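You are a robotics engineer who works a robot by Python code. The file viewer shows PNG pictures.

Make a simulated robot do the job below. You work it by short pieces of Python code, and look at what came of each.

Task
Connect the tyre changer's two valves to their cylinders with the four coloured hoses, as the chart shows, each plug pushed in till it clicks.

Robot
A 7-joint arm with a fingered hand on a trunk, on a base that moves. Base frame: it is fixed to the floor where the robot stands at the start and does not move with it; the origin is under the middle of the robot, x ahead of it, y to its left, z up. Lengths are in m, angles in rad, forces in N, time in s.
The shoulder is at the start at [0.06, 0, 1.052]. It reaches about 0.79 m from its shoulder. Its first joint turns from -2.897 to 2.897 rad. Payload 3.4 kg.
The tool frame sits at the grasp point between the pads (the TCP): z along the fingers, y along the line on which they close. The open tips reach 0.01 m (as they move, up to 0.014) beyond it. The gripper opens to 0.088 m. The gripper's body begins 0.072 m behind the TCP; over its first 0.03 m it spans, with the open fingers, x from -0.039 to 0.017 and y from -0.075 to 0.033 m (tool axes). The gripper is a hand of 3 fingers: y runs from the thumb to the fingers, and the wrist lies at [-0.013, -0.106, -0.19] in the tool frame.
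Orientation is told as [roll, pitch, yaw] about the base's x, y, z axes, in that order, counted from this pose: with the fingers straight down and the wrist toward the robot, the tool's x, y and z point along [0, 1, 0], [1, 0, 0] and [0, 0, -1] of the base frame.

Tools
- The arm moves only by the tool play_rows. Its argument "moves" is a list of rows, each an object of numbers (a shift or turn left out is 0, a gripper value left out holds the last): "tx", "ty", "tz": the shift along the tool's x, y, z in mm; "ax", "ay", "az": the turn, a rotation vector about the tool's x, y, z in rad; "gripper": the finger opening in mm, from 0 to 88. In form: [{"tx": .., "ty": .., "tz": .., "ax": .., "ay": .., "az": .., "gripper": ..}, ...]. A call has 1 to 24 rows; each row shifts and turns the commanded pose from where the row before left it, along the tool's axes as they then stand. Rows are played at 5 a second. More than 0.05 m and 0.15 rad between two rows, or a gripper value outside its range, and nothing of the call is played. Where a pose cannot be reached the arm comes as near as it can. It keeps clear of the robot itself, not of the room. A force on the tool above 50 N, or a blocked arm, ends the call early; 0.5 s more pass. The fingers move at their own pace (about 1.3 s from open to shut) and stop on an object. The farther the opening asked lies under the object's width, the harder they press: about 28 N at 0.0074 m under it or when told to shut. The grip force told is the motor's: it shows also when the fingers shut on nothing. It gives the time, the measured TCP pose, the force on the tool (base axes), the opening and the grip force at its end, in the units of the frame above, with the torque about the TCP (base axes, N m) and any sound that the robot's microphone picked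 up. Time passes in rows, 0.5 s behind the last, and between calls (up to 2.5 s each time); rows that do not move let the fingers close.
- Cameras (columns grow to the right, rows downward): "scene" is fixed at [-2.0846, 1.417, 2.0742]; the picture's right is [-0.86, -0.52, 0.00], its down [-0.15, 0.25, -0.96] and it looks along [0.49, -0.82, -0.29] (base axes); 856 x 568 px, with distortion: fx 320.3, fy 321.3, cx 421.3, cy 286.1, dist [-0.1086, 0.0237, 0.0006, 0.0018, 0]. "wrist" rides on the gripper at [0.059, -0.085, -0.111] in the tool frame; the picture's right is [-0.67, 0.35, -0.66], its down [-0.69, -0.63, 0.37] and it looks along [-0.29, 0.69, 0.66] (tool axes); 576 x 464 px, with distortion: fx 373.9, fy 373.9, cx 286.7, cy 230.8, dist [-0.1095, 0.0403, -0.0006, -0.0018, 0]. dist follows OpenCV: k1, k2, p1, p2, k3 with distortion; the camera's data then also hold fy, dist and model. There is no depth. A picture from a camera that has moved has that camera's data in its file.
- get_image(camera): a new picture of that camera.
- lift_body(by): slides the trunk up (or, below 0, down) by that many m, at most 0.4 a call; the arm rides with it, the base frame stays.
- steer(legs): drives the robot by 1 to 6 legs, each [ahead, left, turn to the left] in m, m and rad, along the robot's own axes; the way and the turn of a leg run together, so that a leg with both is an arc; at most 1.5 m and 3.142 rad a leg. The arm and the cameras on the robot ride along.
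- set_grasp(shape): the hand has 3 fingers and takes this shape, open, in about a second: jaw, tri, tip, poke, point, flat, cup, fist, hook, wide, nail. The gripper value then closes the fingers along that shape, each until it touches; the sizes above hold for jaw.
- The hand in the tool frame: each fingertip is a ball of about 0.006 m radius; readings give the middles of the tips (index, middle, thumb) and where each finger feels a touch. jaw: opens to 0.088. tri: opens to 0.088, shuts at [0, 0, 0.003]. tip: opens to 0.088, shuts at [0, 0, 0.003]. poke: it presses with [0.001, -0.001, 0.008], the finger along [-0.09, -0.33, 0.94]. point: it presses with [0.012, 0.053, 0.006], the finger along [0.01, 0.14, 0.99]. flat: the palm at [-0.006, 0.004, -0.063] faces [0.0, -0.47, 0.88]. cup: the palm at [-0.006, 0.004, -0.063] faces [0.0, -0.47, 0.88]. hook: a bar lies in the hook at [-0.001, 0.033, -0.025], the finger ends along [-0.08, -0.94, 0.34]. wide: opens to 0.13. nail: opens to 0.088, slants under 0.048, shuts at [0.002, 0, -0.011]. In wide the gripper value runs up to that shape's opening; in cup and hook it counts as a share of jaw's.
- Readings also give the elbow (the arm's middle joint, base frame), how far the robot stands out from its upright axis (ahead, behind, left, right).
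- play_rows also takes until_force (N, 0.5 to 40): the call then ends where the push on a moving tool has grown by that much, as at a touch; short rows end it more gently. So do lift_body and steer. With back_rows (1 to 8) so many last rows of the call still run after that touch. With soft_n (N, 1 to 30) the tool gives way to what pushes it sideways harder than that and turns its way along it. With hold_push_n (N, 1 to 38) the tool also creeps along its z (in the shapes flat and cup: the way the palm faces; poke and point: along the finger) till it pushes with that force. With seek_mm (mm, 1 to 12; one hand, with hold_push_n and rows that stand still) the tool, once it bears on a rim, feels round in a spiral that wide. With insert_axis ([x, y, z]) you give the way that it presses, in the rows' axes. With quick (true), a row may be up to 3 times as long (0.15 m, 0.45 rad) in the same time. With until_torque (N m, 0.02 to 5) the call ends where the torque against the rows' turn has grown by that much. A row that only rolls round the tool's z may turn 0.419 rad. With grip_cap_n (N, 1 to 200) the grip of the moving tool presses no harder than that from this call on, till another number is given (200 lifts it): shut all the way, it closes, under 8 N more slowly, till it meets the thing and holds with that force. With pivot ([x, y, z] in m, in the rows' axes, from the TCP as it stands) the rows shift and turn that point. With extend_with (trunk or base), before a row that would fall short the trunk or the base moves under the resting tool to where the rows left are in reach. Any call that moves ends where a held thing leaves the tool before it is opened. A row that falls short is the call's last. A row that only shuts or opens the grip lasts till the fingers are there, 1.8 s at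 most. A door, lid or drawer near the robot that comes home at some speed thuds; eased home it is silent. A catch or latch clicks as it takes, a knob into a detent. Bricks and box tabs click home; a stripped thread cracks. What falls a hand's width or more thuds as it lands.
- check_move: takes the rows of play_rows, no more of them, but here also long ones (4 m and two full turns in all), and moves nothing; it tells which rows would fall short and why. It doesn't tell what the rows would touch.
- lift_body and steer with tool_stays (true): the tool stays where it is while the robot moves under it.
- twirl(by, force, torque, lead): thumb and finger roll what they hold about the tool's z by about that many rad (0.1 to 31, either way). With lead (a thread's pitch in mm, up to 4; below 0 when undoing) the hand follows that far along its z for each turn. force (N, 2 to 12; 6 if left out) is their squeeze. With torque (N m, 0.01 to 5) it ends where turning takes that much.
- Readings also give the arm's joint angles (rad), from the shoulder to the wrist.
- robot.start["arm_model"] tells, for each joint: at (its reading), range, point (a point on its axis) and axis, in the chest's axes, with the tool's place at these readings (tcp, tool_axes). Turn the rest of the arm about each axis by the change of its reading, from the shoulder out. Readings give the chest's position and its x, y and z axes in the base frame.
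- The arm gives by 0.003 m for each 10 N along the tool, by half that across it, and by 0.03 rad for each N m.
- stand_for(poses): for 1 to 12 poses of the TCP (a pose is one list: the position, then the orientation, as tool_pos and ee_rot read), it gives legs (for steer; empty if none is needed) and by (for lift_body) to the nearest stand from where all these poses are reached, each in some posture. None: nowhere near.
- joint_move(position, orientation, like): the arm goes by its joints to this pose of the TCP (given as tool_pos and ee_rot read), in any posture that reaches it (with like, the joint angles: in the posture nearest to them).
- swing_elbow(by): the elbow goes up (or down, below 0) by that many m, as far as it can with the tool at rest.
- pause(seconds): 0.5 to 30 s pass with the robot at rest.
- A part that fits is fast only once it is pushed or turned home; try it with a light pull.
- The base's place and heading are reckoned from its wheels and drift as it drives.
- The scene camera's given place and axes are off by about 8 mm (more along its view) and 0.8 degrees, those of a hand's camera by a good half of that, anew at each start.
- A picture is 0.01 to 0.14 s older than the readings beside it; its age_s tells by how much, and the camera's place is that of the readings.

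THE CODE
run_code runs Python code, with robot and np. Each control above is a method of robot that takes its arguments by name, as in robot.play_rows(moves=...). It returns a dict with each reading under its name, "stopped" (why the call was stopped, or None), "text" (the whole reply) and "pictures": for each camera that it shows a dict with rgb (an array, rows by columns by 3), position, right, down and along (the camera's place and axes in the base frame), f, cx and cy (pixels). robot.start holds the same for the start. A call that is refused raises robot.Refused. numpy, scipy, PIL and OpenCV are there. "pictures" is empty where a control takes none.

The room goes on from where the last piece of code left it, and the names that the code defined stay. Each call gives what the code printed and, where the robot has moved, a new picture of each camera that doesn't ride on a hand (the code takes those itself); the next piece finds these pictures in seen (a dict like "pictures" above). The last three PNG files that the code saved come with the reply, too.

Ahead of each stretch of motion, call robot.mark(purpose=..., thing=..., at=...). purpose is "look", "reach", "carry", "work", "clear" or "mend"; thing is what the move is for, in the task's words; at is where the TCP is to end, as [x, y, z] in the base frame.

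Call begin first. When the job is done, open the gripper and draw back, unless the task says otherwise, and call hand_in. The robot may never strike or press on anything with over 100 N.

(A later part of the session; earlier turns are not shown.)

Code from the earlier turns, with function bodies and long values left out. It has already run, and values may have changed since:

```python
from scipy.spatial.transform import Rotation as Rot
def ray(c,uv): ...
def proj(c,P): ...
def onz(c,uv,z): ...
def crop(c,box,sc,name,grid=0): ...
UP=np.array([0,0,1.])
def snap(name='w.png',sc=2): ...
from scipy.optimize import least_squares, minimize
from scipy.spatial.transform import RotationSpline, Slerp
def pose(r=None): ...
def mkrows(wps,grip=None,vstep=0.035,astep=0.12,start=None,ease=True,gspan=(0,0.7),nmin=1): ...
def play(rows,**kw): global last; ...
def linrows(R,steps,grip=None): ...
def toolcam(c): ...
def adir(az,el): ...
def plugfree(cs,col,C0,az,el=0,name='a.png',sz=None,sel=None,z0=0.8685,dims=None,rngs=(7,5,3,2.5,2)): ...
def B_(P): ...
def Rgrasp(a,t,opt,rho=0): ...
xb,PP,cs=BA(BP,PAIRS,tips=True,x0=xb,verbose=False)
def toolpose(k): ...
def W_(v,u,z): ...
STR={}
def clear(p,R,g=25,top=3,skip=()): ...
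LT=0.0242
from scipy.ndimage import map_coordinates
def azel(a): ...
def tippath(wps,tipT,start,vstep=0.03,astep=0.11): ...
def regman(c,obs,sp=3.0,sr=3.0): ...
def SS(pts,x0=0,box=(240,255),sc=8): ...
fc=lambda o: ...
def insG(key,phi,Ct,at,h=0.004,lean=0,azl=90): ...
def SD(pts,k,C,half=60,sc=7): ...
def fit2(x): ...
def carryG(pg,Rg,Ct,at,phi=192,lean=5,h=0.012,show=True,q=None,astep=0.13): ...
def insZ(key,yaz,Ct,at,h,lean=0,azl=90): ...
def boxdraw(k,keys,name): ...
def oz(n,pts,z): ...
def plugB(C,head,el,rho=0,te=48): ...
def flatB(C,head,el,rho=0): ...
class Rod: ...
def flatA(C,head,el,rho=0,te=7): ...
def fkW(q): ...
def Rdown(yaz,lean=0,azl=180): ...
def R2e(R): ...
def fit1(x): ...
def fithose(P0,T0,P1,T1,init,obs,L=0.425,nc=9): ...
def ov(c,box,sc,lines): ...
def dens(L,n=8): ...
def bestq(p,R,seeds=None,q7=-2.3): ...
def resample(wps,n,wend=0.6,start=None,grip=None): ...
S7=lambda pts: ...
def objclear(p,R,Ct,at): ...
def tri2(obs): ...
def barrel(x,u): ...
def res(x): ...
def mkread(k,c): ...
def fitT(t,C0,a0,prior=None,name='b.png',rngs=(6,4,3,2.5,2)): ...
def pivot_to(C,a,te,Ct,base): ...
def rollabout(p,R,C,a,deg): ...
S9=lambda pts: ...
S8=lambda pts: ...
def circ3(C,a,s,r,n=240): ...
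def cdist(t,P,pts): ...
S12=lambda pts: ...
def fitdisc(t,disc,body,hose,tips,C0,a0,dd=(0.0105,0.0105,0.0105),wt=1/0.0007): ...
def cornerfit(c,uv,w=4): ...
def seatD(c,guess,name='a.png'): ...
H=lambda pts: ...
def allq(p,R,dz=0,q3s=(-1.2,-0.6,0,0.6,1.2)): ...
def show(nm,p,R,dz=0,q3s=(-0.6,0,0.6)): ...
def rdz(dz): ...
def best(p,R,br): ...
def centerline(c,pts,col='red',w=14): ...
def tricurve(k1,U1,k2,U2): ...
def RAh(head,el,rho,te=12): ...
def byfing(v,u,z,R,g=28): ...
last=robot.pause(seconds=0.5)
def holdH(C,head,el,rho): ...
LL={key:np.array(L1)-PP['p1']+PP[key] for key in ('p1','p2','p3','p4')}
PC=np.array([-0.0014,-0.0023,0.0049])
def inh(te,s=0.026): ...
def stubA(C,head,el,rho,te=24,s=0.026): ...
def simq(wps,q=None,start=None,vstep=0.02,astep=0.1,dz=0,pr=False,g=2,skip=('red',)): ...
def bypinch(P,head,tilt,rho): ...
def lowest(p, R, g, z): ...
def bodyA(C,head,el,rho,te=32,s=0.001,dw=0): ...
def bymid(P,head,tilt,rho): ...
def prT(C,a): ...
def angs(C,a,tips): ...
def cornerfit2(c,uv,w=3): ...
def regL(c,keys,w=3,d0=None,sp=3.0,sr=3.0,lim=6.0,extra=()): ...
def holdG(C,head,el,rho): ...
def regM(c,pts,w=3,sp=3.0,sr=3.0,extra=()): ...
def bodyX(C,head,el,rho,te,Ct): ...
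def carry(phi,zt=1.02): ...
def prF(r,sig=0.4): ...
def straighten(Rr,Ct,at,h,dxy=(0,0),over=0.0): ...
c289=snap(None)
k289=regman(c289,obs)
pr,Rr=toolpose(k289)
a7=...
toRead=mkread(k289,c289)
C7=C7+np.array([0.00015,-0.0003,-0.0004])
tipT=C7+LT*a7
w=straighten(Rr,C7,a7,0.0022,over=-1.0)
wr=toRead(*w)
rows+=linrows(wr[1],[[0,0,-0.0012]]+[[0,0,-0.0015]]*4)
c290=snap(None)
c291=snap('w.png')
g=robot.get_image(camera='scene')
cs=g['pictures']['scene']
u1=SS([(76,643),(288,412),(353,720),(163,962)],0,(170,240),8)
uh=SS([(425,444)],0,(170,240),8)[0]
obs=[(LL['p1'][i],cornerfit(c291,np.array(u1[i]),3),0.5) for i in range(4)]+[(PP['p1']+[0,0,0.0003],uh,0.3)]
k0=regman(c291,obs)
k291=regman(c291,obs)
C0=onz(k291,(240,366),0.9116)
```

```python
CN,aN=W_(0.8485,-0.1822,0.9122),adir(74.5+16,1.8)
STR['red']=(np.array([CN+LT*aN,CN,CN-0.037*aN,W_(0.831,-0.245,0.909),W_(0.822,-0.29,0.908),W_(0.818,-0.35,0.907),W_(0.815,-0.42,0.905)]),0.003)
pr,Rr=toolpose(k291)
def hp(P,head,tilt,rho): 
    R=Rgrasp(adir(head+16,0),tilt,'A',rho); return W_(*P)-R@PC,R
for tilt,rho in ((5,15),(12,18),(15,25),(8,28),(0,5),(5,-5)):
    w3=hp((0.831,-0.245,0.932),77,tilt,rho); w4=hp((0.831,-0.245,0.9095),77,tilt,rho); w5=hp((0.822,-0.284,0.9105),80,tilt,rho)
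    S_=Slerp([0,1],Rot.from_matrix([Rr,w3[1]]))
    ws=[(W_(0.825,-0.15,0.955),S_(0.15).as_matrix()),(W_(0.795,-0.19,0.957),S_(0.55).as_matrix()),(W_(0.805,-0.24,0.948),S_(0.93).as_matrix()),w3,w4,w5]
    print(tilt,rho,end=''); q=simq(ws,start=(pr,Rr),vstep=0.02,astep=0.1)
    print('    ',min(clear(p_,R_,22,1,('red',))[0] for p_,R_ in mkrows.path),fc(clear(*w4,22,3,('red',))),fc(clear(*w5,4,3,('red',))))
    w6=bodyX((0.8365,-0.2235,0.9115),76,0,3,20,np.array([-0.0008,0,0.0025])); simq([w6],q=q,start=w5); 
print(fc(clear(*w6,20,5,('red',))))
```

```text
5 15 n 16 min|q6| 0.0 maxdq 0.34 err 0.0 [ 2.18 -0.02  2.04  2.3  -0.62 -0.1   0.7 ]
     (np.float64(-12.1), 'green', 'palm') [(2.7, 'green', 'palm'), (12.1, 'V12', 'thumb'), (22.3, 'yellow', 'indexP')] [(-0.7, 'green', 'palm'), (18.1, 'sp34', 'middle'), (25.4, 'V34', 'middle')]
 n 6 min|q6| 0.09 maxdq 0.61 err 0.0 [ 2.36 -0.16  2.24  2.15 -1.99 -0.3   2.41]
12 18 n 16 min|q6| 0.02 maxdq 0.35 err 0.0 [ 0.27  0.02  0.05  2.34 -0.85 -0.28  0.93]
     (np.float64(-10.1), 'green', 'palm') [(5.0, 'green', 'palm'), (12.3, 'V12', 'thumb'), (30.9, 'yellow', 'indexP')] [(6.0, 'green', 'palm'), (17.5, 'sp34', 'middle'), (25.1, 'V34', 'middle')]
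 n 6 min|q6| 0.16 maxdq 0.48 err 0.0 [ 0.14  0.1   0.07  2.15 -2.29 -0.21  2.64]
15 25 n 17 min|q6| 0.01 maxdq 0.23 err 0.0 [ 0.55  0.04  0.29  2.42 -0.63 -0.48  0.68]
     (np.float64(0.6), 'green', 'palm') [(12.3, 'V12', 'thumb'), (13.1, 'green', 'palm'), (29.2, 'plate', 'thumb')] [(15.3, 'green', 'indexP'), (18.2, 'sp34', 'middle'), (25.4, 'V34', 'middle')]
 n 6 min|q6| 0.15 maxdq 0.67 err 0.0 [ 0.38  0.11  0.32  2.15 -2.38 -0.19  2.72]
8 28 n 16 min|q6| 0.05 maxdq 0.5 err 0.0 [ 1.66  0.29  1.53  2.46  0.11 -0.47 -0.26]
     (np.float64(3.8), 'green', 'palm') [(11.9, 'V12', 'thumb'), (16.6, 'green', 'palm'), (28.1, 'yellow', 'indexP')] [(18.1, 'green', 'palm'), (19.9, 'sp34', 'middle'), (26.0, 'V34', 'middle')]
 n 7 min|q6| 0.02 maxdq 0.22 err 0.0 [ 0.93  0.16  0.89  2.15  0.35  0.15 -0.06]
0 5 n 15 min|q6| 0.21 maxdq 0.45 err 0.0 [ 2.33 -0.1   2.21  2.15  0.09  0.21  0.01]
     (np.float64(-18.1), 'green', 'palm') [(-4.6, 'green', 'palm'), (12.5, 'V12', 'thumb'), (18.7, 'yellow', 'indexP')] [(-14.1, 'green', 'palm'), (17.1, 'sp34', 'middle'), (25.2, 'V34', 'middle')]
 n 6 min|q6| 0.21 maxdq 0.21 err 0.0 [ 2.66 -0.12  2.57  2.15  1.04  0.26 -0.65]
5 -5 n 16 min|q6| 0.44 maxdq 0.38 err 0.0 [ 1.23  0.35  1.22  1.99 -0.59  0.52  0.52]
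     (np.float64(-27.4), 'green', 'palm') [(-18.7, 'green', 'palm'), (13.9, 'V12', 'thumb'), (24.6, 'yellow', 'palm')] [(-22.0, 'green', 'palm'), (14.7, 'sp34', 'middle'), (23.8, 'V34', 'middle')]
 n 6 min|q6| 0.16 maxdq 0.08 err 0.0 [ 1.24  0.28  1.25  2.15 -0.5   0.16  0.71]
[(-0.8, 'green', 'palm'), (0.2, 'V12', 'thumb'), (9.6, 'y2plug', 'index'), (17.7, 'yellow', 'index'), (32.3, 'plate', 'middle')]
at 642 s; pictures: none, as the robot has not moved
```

```python
a20=np.array([np.cos(np.radians(20)),0,np.sin(np.radians(20))]); Ct20=np.array([-0.0012,0,0.0028])
for tilt,rho in ((12,26),(15,30)):
    w3=hp((0.828,-0.247,0.927),77,tilt,rho); w4=hp((0.831,-0.245,0.9095),77,tilt,rho); w5=hp((0.815,-0.290,0.9105),82,tilt,rho)
    S_=Slerp([0,1],Rot.from_matrix([Rr,w3[1]]))
    ws=[(W_(0.825,-0.15,0.952),S_(0.15).as_matrix()),(W_(0.795,-0.19,0.952),S_(0.55).as_matrix()),(W_(0.805,-0.24,0.942),S_(0.93).as_matrix()),w3,w4,w5]
    print(tilt,rho,end=''); q=simq(ws,start=(pr,Rr),vstep=0.02,astep=0.1)
    print('    ',min(clear(p_,R_,22,1,('red',))[0] for p_,R_ in mkrows.path),fc(clear(*w4,22,3,('red',))),fc(clear(*w5,4,3,('red',))))
    w6=bodyX((0.826,-0.229,0.9115),80,0,rho-3,20,Ct20); q=simq([w6],q=q,start=w5); print(fc(clear(*w6,20,4,('red',))),fc(clear(*w6,10,4,('red',))))
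    for phi in (110,125,140):
        m1=bodyX((0.818,-0.222,0.935),84,-10,rho,20,Ct20); m2=bodyX((0.822,-0.18,0.965),92,-52,rho,20,Ct20)
        h1=insG('p1',phi,Ct20,a20,h=0.012); h2=insG('p1',phi,Ct20,a20,h=-0.012)
        print(phi,end=''); simq([m1,m2,h1,h2],q=q,start=w6); print('     ',min(clear(p_,R_,8,1,('red','V12'))[0] for p_,R_ in mkrows.path),fc(clear(*h2,8,3,('red',))))
```

```text
12 26 n 16 min|q6| 0.04 maxdq 0.27 err 0.0 [ 1.03  0.02  0.76  2.44 -0.62 -0.49  0.61]
     (np.float64(6.0), 'green', 'palm') [(12.1, 'V12', 'thumb'), (14.1, 'green', 'palm'), (28.9, 'plate', 'thumb')] [(20.0, 'green', 'indexP'), (20.3, 'V34', 'middle'), (21.2, 'sp34', 'middle')]
 n 6 min|q6| 0.44 maxdq 0.03 err 0.0 [ 0.95  0.06  0.84  2.42 -0.47 -0.44  0.64]
[(3.0, 'V12', 'thumb'), (17.2, 'y2plug', 'index'), (18.5, 'green', 'palm'), (20.3, 'yellow', 'index')] [(0.1, 'V12', 'thumb'), (18.5, 'green', 'palm'), (18.5, 'y2plug', 'index'), (20.4, 'yellow', 'index')]
110 n 20 min|q6| 0.02 maxdq 0.08 err 0.0 [ 1.5  -1.17  1.81  1.92 -0.43  0.36  0.45]
      (np.float64(-0.5), 'yellow', 'middle') [(0.7, 'V12', 'index'), (13.1, 'table', 'cam'), (22.7, 'sp12', 'index')]
125 n 20 min|q6| 0.01 maxdq 0.1 err 0.0 [ 1.39 -1.27  1.7   2.14 -0.4  -0.06  0.4 ]
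      (np.float64(-0.5), 'yellow', 'middle') [(0.7, 'V12', 'index'), (13.1, 'table', 'cam'), (19.7, 'sp12', 'index')]
140 n 21 min|q6| 0.04 maxdq 0.09 err 0.0 [ 1.4  -1.29  1.65  2.3  -0.29 -0.49  0.21]
      (np.float64(-0.5), 'yellow', 'middle') [(0.7, 'V12', 'index'), (13.1, 'table', 'cam'), (16.9, 'sp12', 'index')]
15 30 n 17 min|q6| 0.0 maxdq 0.21 err 0.0 [ 0.98  0.07  0.67  2.47 -0.62 -0.63  0.58]
     (np.float64(12.9), 'green', 'palm') [(12.3, 'V12', 'thumb'), (19.4, 'green', 'palm'), (27.9, 'plate', 'thumb')] [(20.4, 'V34', 'middle'), (21.5, 'sp34', 'middle'), (23.4, 'green', 'middleP')]
 n 6 min|q6| 0.55 maxdq 0.06 err 0.0 [ 0.86  0.08  0.76  2.46 -0.38 -0.55  0.52]
[(2.5, 'V12', 'thumb'), (17.4, 'y2plug', 'index'), (20.0, 'yellow', 'index'), (23.0, 'green', 'palm')] [(-0.4, 'V12', 'thumb'), (18.9, 'y2plug', 'index'), (20.2, 'yellow', 'index'), (23.0, 'green', 'palm')]
110 n 20 min|q6| 0.02 maxdq 0.11 err 0.0 [ 1.47 -1.29  1.73  1.92 -0.06  0.34  0.15]
      (np.float64(1.1), 'yellow', 'middle') [(0.7, 'V12', 'index'), (13.1, 'table', 'cam'), (22.7, 'sp12', 'index')]
125 n 20 min|q6| 0.03 maxdq 0.1 err 0.0 [ 1.4  -1.24  1.71  2.14 -0.06 -0.06  0.05]
      (np.float64(1.3), 'yellow', 'middle') [(0.7, 'V12', 'index'), (13.1, 'table', 'cam'), (19.7, 'sp12', 'index')]
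140 n 20 min|q6| 0.15 maxdq 0.1 err 0.0 [ 1.42 -1.11  1.71  2.3  -0.09 -0.46 -0.13]
      (np.float64(1.0), 'yellow', 'middle') [(0.7, 'V12', 'index'), (13.1, 'table', 'cam'), (16.9, 'sp12', 'index')]
at 642 s; pictures: none, as the robot has not moved
```

```python
toRead=mkread(k291,c291); tilt,rho=14,28
w3=hp((0.826,-0.248,0.928),77,tilt,rho); S_=Slerp([0,1],Rot.from_matrix([Rr,w3[1]]))
ws=[(W_(0.828,-0.148,0.952),S_(0.15).as_matrix()),(W_(0.798,-0.19,0.952),S_(0.55).as_matrix()),(W_(0.804,-0.24,0.943),S_(0.93).as_matrix()),w3]
q=simq(ws,start=(pr,Rr),vstep=0.02,astep=0.1); print(min(clear(p_,R_,24,1,())[0] for p_,R_ in mkrows.path))
rows=mkrows([toRead(*w) for w in ws],vstep=0.02,astep=0.1,grip=24,gspan=(0.2,1))
robot.mark(purpose='mend',thing='red hose: reach for it behind the slipped plug',at=[float(x) for x in mkrows.path[-1][0]])
play(rows,grip_cap_n=4)
c292=snap('w.png'); print(B_(pose()[0]))
```

```text
n 13 min|q6| 0.01 maxdq 0.16 err 0.0 [ 0.77 -0.04  0.69  2.46 -0.16 -0.45  0.38]
(np.float64(9.8), 'green', 'palm')
stopped None
time_s 645.6
tool_pos [0.861, -0.0098, 0.9328]
ee_rot [0.243, -0.488, 0.048]
contact_force [-0.9, -0.4, 0.0]
moment [0.0, 0.01, 0.0]
finger_gap 0.0208
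grasp_force 0.1
fingertips [[0.0048, 0.017, 0.0041], [-0.0087, 0.0183, 0.0029], [0.0004, -0.018, 0.0032]]
joint angles [0.759, -0.04, 0.684, 2.459, -0.143, -0.449, 0.367]
elbow [0.4606, -0.1185, 1.2551]
   joints allow a turn about the tool's z of: [0.175, -5.934]
   robot x, y, heading: [0.3829, -0.1507, 0.276]
   chest position: [0.3787, -0.1475, 0.994]
[ 0.8249 -0.2467  0.9328]
at 646 s; pictures: scene, w.png
```

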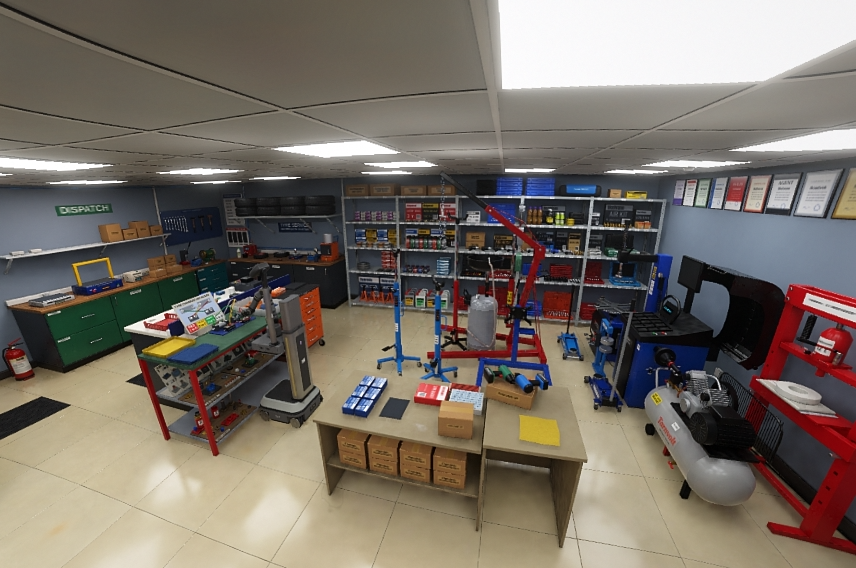

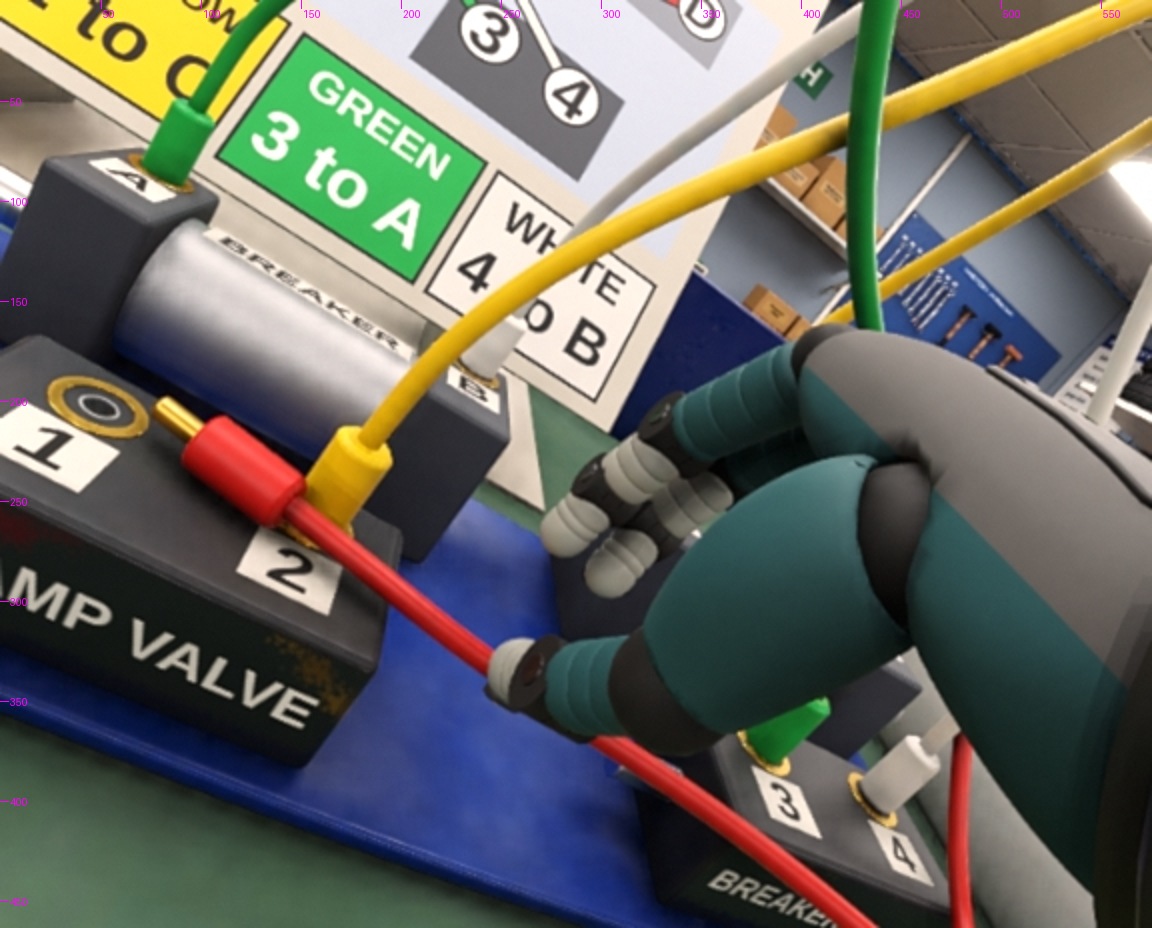

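```python
k292=regM(c292,{('p1',1):(29,404),('p1',2):(119,453),('p1',3):(79,492),('p2',0):(236,568),('p2',2):(343,566),('p2',3):(329,613),('p3',0):(794,831),('p3',3):(822,837),('p4',3):(934,884)})
C0=W_(0.8485,-0.1822,0.9122)
CN,azN,elN=plugfree([k291,k292],'red',C0,90,1,name='a.png'); aN=adir(azN,elN); print(B_(CN),azN-16,elN)
def hosecentre(c,uv,n):  # centre and width across the red hose
    rgb=c['rgb'].astype(float); Y=rgb[...,0]-np.maximum(rgb[...,1],rgb[...,2]); s=np.arange(-12,12.01,0.25); P=np.array(uv)+np.outer(s,n)
    v=map_coordinates(Y,[P[:,1],P[:,0]],order=1); th=(v.max()*0.45+min(v[:8].mean(),v[-8:].mean())*0.2); i=np.where(v>th)[0]
    return np.array(uv)+n*(s[i[0]]+s[i[-1]])/2,s[i[-1]]-s[i[0]]
pts=[]
for uv in ((160,265),(185,285),(210,304),(235,323),(310,378),(350,405),(390,432),(425,456)):
    n=np.array([-0.6,0.8]); u,wd_=hosecentre(c292,uv,n); pts.append(u)
    r_=ray(k292,u); r_=r_/np.linalg.norm(r_); 
    # closest point to the plug's axis
    A=np.c_[r_,aN]; x=np.linalg.lstsq(A,CN-k292['position'],rcond=None)[0]; P=k292['position']+x[0]*r_
    print(u.round(1),wd_,'d',round(x[0],3),'dia',round(wd_*x[0]*(r_@k292['along'])/373.9*1e3,2),B_(P),'s',round(x[1],3),'miss',round(np.linalg.norm(P-(CN-x[1]*aN))*1e3,1))
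```

```text
d [ 1.5  1.  -1.7 -0.9 -1.2 -0.1] res [ -3.5  -2.6   1.   -0.1   0.9   0.9   1.5   1.3   1.2   0.7   1.8   1.9 -13.8  -9.    5.1   2.9   5.6   3.5] tool-read [ 2.1 -1.2 -0. ]
plug [0.8655 0.0588 0.9123] az 87.3 el -0.1 err 0.307 []
[ 0.8482 -0.1821  0.9123] 71.3320525323179 -0.0890673901361323
[160.5 264.3] 13.25 d 0.167 dia 5.57 [ 0.8418 -0.201   0.9123] s 0.02 miss 0.0
[185.4 284.4] 13.0 d 0.165 dia 5.48 [ 0.8373 -0.2138  0.912 ] s 0.034 miss 0.3
[209.7 304.4] 12.5 d 0.164 dia 5.27 [ 0.8327 -0.2264  0.9116] s 0.047 miss 0.9
[234.4 323.8] 12.0 d 0.164 dia 5.07 [ 0.8283 -0.239   0.9113] s 0.06 miss 1.2
[312.2 375.1] 12.25 d 0.172 dia 5.23 [ 0.8163 -0.2778  0.913 ] s 0.101 miss 0.7
[352.  402.3] 12.25 d 0.18 dia 5.26 [ 0.8095 -0.2987  0.9135] s 0.123 miss 1.2
[390.6 431.2] 12.0 d 0.19 dia 5.17 [ 0.802  -0.3201  0.9131] s 0.146 miss 0.7
[423.4 458.1] 12.25 d 0.201 dia 5.28 [ 0.7947 -0.3394  0.912 ] s 0.166 miss 0.6
at 646 s; pictures: a.png
```

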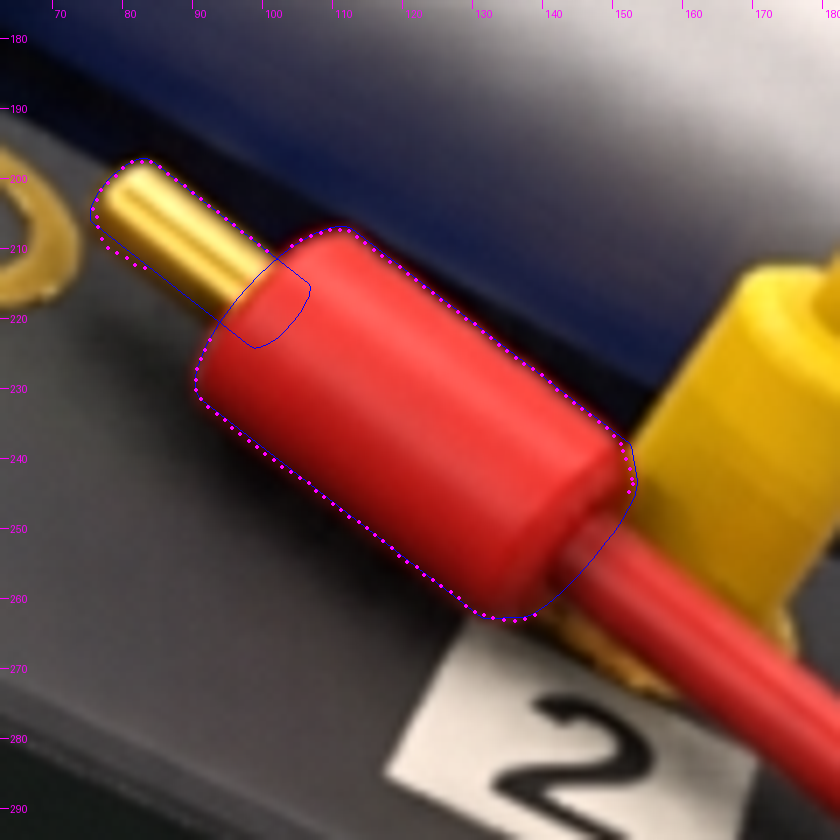

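```python
k292=regM(c292,{('p1',1):(29,404),('p1',2):(119,453),('p1',3):(79,492),('p2',0):(236,568),('p2',2):(343,566),('p2',3):(329,613),('p3',3):(794,831+8),('p4',3):(912,884+6)} if False else {('p1',1):(29,404),('p1',2):(119,453),('p1',3):(79,492),('p2',0):(236,568),('p2',2):(343,566),('p2',3):(329,613)})
CN,azN,elN=plugfree([k291,k292],'red',CN,azN,elN,name=None); aN=adir(azN,elN); print(B_(CN),azN-16,elN)
r_=ray(k292,(242,329.5)); r_=r_/np.linalg.norm(r_); x=np.linalg.lstsq(np.c_[r_,aN],CN-k292['position'],rcond=None)[0]; Ph=k292['position']+x[0]*r_; print(B_(Ph),x[1])
toRead=mkread(k292,c292); pr,Rr=toolpose(k292)
w4=hp(B_(Ph)+np.array([0,0,-0.0005]),73,9,25)
simq([w4],start=(pr,Rr),vstep=0.007); print(fc(clear(*w4,22,3,('red',))))
rows=mkrows([toRead(*w4)],vstep=0.007)
robot.mark(purpose='mend',thing='red hose: pinch behind the slipped plug',at=[float(x) for x in mkrows.path[-1][0]])
play(rows,until_force=3)
c293=snap('w.png'); t=toolcam(c293); print(proj(t,np.array([PC-0.02*inh(9)[1],PC,PC+0.02*inh(9)[1],PC+0.04*inh(9)[1]])).round(1))
ov(t,np.array((170,230,350,380)),6,[([PC+s*inh(9)[1] for s in np.arange(-0.02,0.05,0.005)],'cyan')]).save('a.png')
```

```text
d [-0.2 -0.3 -0.2  1.3  0.1  1.5] res [-2.  -1.4  1.3  0.4  1.7  0.9  0.2  0.1 -0.9 -0.3 -0.4  0.2] tool-read [ 0.2 -1.6  1.3]
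plug [0.8657 0.0587 0.9123] az 88.3 el 0.7 err 0.27 []
[ 0.8483 -0.1822  0.9123] 72.32435212004044 0.7070282821592956
[ 0.8278 -0.2445  0.9106] 0.06559671311239923
 n 5 min|q6| 0.42 maxdq 0.17 err 0.0 [ 0.73  0.02  0.78  2.42  0.48 -0.43 -0.2 ]
[(11.3, 'V12', 'thumb'), (15.8, 'green', 'palm'), (29.6, 'yellow', 'indexP')]
stopped None
time_s 647.0
tool_pos [0.8638, -0.0055, 0.9146]
ee_rot [0.156, -0.437, -0.013]
contact_force [-0.3, -0.3, -0.2]
moment [0.04, 0.01, 0.0]
finger_gap 0.0208
grasp_force 0.1
fingertips [[0.0048, 0.017, 0.0041], [-0.0087, 0.0183, 0.0029], [0.0004, -0.018, 0.0032]]
joint angles [0.71, 0.03, 0.761, 2.419, 0.471, -0.426, -0.199]
elbow [0.475, -0.1201, 1.253]
   joints allow a turn about the tool's z of: [5.76, 0.0]
   robot x, y, heading: [0.3829, -0.1507, 0.276]
   chest position: [0.3787, -0.1474, 0.994]
[[309.3 335.6]
 [273.5 308.7]
 [235.9 280.2]
 [196.6 250.1]]
at 647 s; pictures: scene, w.png, a.png
```

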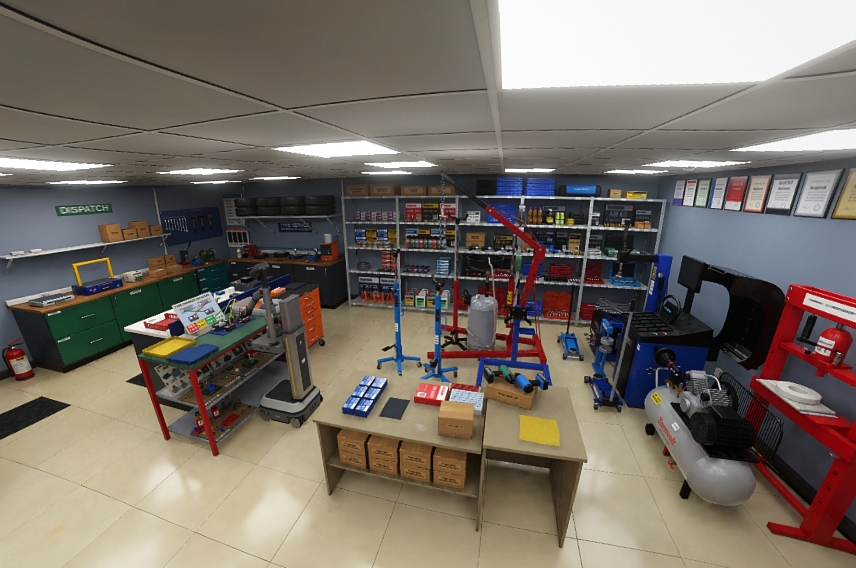

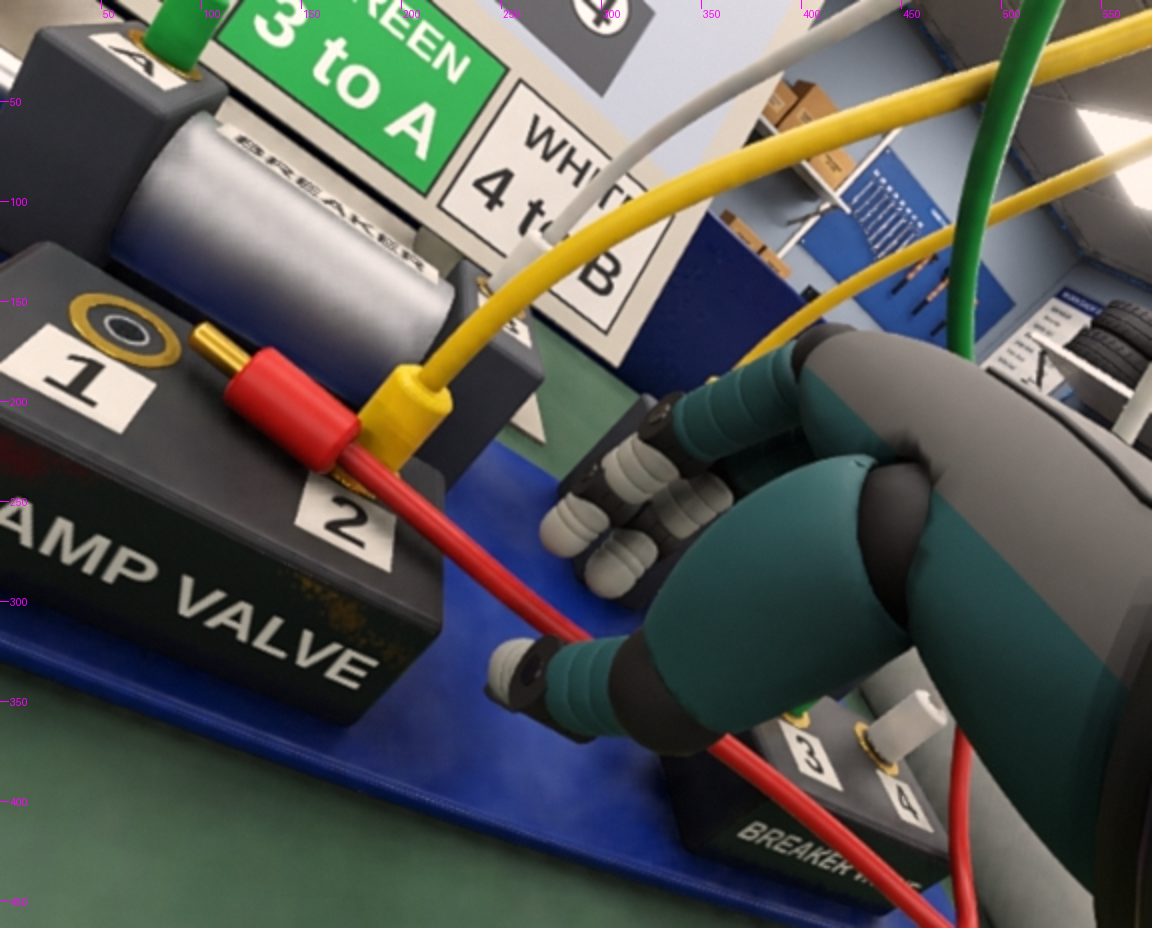

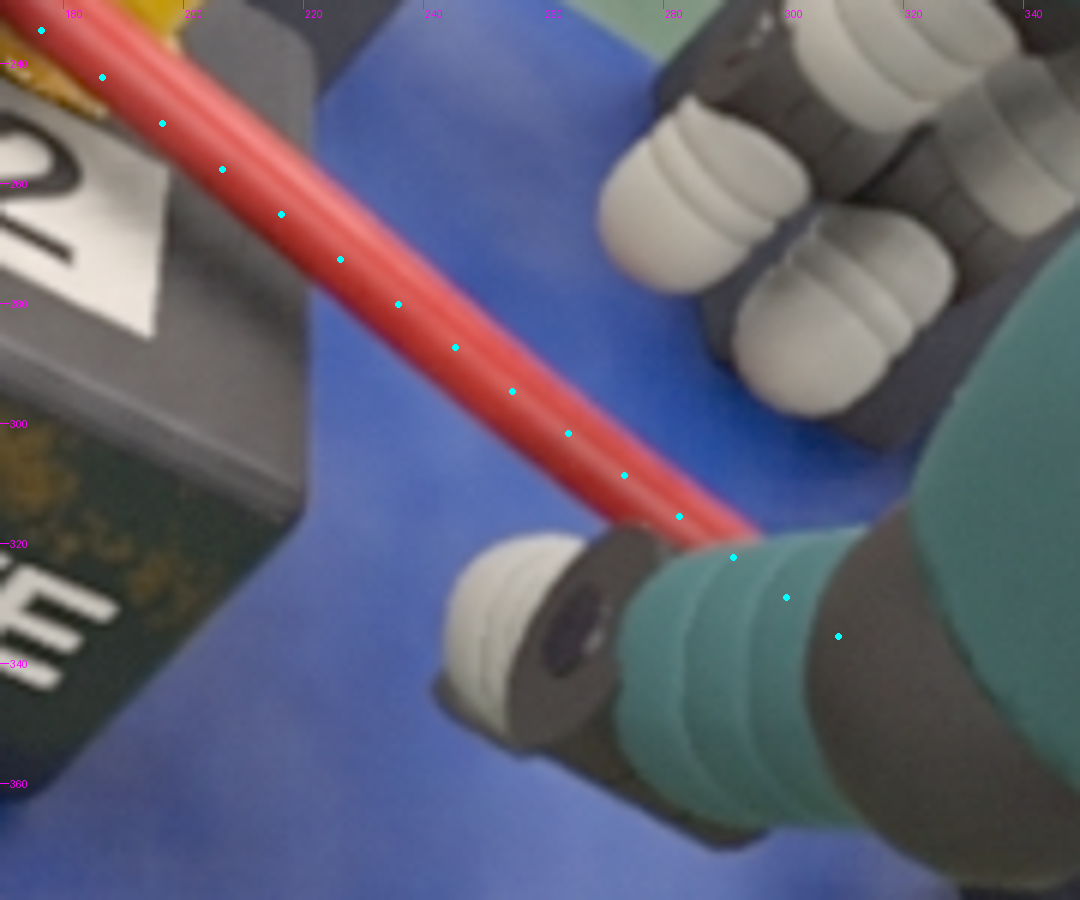

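```python
robot.mark(purpose='mend',thing='red hose: pinch behind the slipped plug',at=[float(x) for x in pose()[0]])
play([dict(gripper=0.0),{},{},{}],grip_cap_n=6)
ft=np.array(last['fingertips']); ok=ft[0,1]>0.002 and ft[1,1]>0.001
print(ok)
if ok:
    ws=[hp((0.8185,-0.247,0.911),76,9,25),hp((0.8125,-0.268,0.9115),78,10,24),hp((0.8109,-0.2895,0.9115),79,11,23)]
    rows=mkrows([toRead(*w) for w in ws],vstep=0.01,astep=0.06); print(len(rows))
    robot.mark(purpose='mend',thing='red hose: slipped plug drawn to the valve corner for a new grip',at=[float(x) for x in mkrows.path[-1][0]])
    play(rows)
c294=snap('w.png')
```

```text
stopped None
time_s 649.0
tool_pos [0.8638, -0.0057, 0.9147]
ee_rot [0.156, -0.437, -0.014]
contact_force [-0.1, -0.1, 0.4]
moment [0.0, -0.04, 0.0]
finger_gap 0.0003
grasp_force 5.9
fingertips [[0.0049, 0.0001, 0.0025], [-0.0083, -0.0005, 0.0038], [-0.0004, -0.0039, 0.003]]
joint angles [0.71, 0.03, 0.761, 2.419, 0.469, -0.428, -0.197]
elbow [0.475, -0.1201, 1.253]
   mean force: [-0.03, 0.04, 0.06]
   joints allow a turn about the tool's z of: [5.76, 0.0]
   robot x, y, heading: [0.3829, -0.1507, 0.276]
   chest position: [0.3786, -0.1474, 0.994]
False
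at 649 s; pictures: scene, w.png
```

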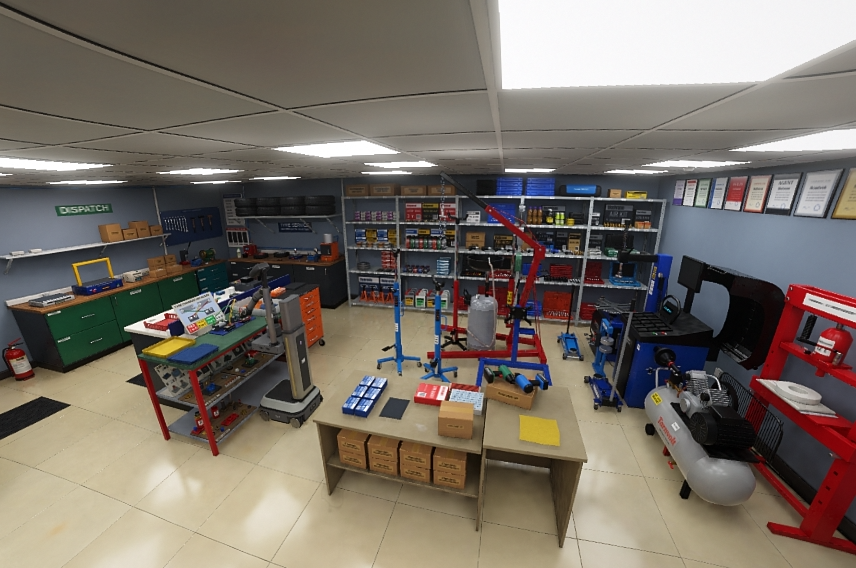

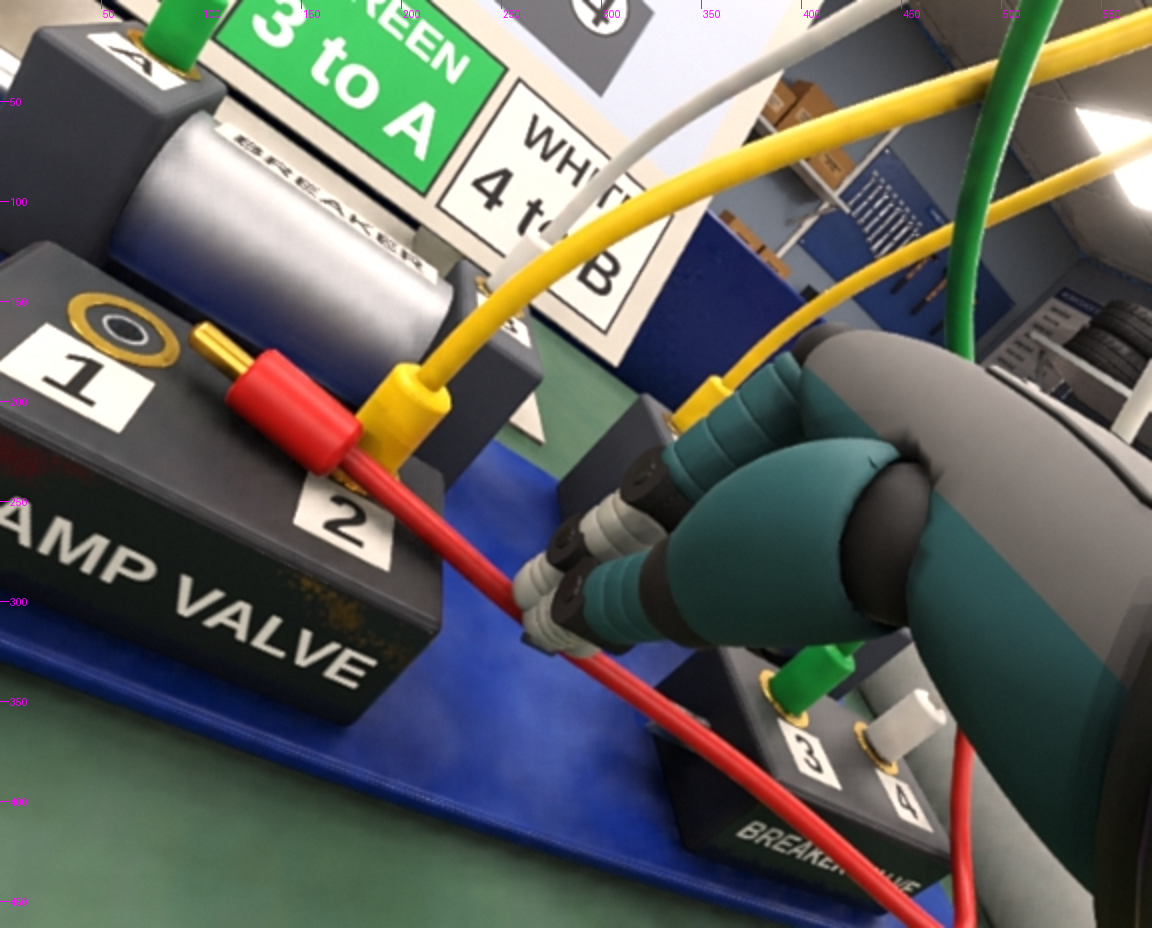

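```python
k293=regM(c293,{('p1',1):(46,323),('p1',2):(157,382),('p1',3):(122,434),('p2',0):(294,523),('p2',2):(395,511),('p2',3):(391,572)})
pr,Rr=toolpose(k293); t=toolcam(c293)
Ca,aza,ela=plugfree([k291,k292,k293],'red',CN,azN,elN,name=None); aa=adir(aza,ela)
for s in (0,0.037,0.06,0.07): print(s,(Rr.T@(Ca-s*aa-pr)*1e3).round(1))
# hose line from the three views
def linepts(c,k,uvs,n):
    return [hosecentre(c,uv,n)[0] for uv in uvs]
n=np.array([-0.6,0.8])
U2=linepts(c292,k292,((185,285),(210,304),(235,323),(310,378)),n); U3=linepts(c293,k293,((200,247),(225,268),(250,288),(275,308),(375,378)),n); U1=linepts(c291,k291,((238,405),(237,425),(236,445),(235,460)),np.array([1.,0]))
def res(x):
    s=np.linspace(0.015,0.125,60); P=Ca-np.outer(s,aa)+np.outer(x[0]+x[1]*(s-0.06)/0.05+x[2]*((s-0.06)/0.05)**2,np.cross(UP,aa))*1e-3+np.outer(x[3]+x[4]*(s-0.06)/0.05+x[5]*((s-0.06)/0.05)**2,UP)*1e-3; res.P=P; o=[]
    for k,U in ((k291,U1),(k292,U2),(k293,U3)):
        Q=proj(k,P); A=Q[:-1]; D=Q[1:]-A
        for u in U:
            w=np.clip(((u-A)*D).sum(1)/(D*D).sum(1),0,1); e=A+w[:,None]*D-u; i=np.linalg.norm(e,axis=1).argmin(); o.append((e[i,0]*D[i,1]-e[i,1]*D[i,0])/np.linalg.norm(D[i])/0.4)
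    return np.r_[o,x[2]/2,x[5]/2]
o=least_squares(res,np.zeros(6)); res(o.x); print(o.x.round(2),o.fun.round(1))
for i in (15,22,27,32): print(B_(res.P[i]),(Rr.T@(res.P[i]-pr)*1e3).round(1))
```

```text
d [-0.2 -1.  -0.5  2.4  1.3 -1.7] res [-0.2 -0.6  0.3 -0.6  0.5  0.2  0.2 -0.4 -0.4  2.4 -0.3 -0.7] tool-read [-0.2 -0.9  1.1]
plug [0.8656 0.0587 0.9122] az 87.5 el 0.2 err 0.32 []
0 [63.7 -0.8 13.6]
0.037 [27.3 -1.7  7.5]
0.06 [ 4.6 -2.4  3.7]
0.07 [-5.3 -2.6  2. ]
[ -5.7  -12.8   -3.71  -4.6   -8.09  -0.87] [ 1.3 -0.9 -1.8 -0.9 -2.3 -0.2  1.5 -2.3  0.   0.7  1.8  1.6  0.9 -1.9 -0.4]
[ 0.8363 -0.2235  0.9101] [20.9 -1.1  9. ]
[ 0.835  -0.2368  0.9081] [7.5 0.3 9.8]
[ 0.8343 -0.2464  0.9065] [-2.1  1.6 10.6]
[ 0.8339 -0.2561  0.9049] [-11.8   3.1  11.6]
at 649 s; pictures: none, as the robot has not moved
```

```python
for c,k,uvs in ((c293,k293,((185,236),(200,247),(225,268),(250,288),(275,308))),(c292,k292,((160,265),(185,285),(210,304),(235,323)))):
    Q=proj(k,res.P)
    for uv in uvs:
        u,wd_=hosecentre(c,uv,n); i=np.linalg.norm(Q-u,axis=1).argmin(); d=(res.P[i]-k['position'])@k['along']; print(i,wd_,round(wd_*d/373.9*1e3,2),end=' | ')
    print()
Ph=res.P[27]; print(B_(Ph),azel((res.P[22]-res.P[32])/np.linalg.norm(res.P[22]-res.P[32])))
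toRead=mkread(k293,c293)
R4=Rgrasp(adir(82+16,7),7,'A',25); w4=(Ph-R4@np.array([-0.0014,-0.0015,0.0035]),R4); print(fc(clear(*w4,18,3,('red',))))
rows=[dict(gripper=19.0),{}]+mkrows([toRead(*w4)],vstep=0.005,astep=0.07); print(len(rows))
robot.mark(purpose='mend',thing='red hose: pinch behind the slipped plug',at=[float(x) for x in mkrows.path[-1][0]])
play(rows)
c295=snap('w.png'); t=toolcam(c295)
ov(t,np.array((170,230,350,380)),6,[([np.array([-0.0014,-0.0015,0.0035])+s*inh(7)[1] for s in np.arange(-0.02,0.05,0.005)],'cyan')]).save('a.png')
for uv in ((225,268),(250,285),(272,303)): print(hosecentre(c295,uv,n))
```

```text
2 13.5 5.2 | 6 13.75 5.39 | 13 13.5 5.46 | 20 12.5 5.23 | 28 12.0 5.24 | 
3 13.25 5.57 | 10 13.0 5.57 | 18 12.5 5.49 | 25 12.0 5.4 | 
[ 0.8343 -0.2464  0.9065] (87, 9)
[(13.1, 'green', 'palm'), (13.8, 'V12', 'thumb'), (25.6, 'plate', 'thumb')]
7
stopped None
time_s 651.5
tool_pos [0.8692, -0.005, 0.9096]
ee_rot [0.251, -0.431, 0.085]
contact_force [-0.1, 0.8, 0.1]
moment [-0.01, 0.03, -0.02]
finger_gap 0.0187
grasp_force 0.1
fingertips [[0.0046, 0.0163, 0.0037], [-0.0095, 0.0142, 0.0026], [-0.0001, -0.0169, 0.0023]]
joint angles [0.836, 0.096, 0.759, 2.403, -0.166, -0.431, 0.298]
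elbow [0.4904, -0.1379, 1.2503]
   joints allow a turn about the tool's z of: [0.175, -5.934]
   robot x, y, heading: [0.3829, -0.1507, 0.276]
   chest position: [0.3787, -0.1475, 0.994]
(array([227.625, 264.5  ]), np.float64(13.75))
(array([250.75, 284.  ]), np.float64(13.0))
(array([273.125, 301.5  ]), np.float64(12.25))
at 652 s; pictures: scene, w.png, a.png
```

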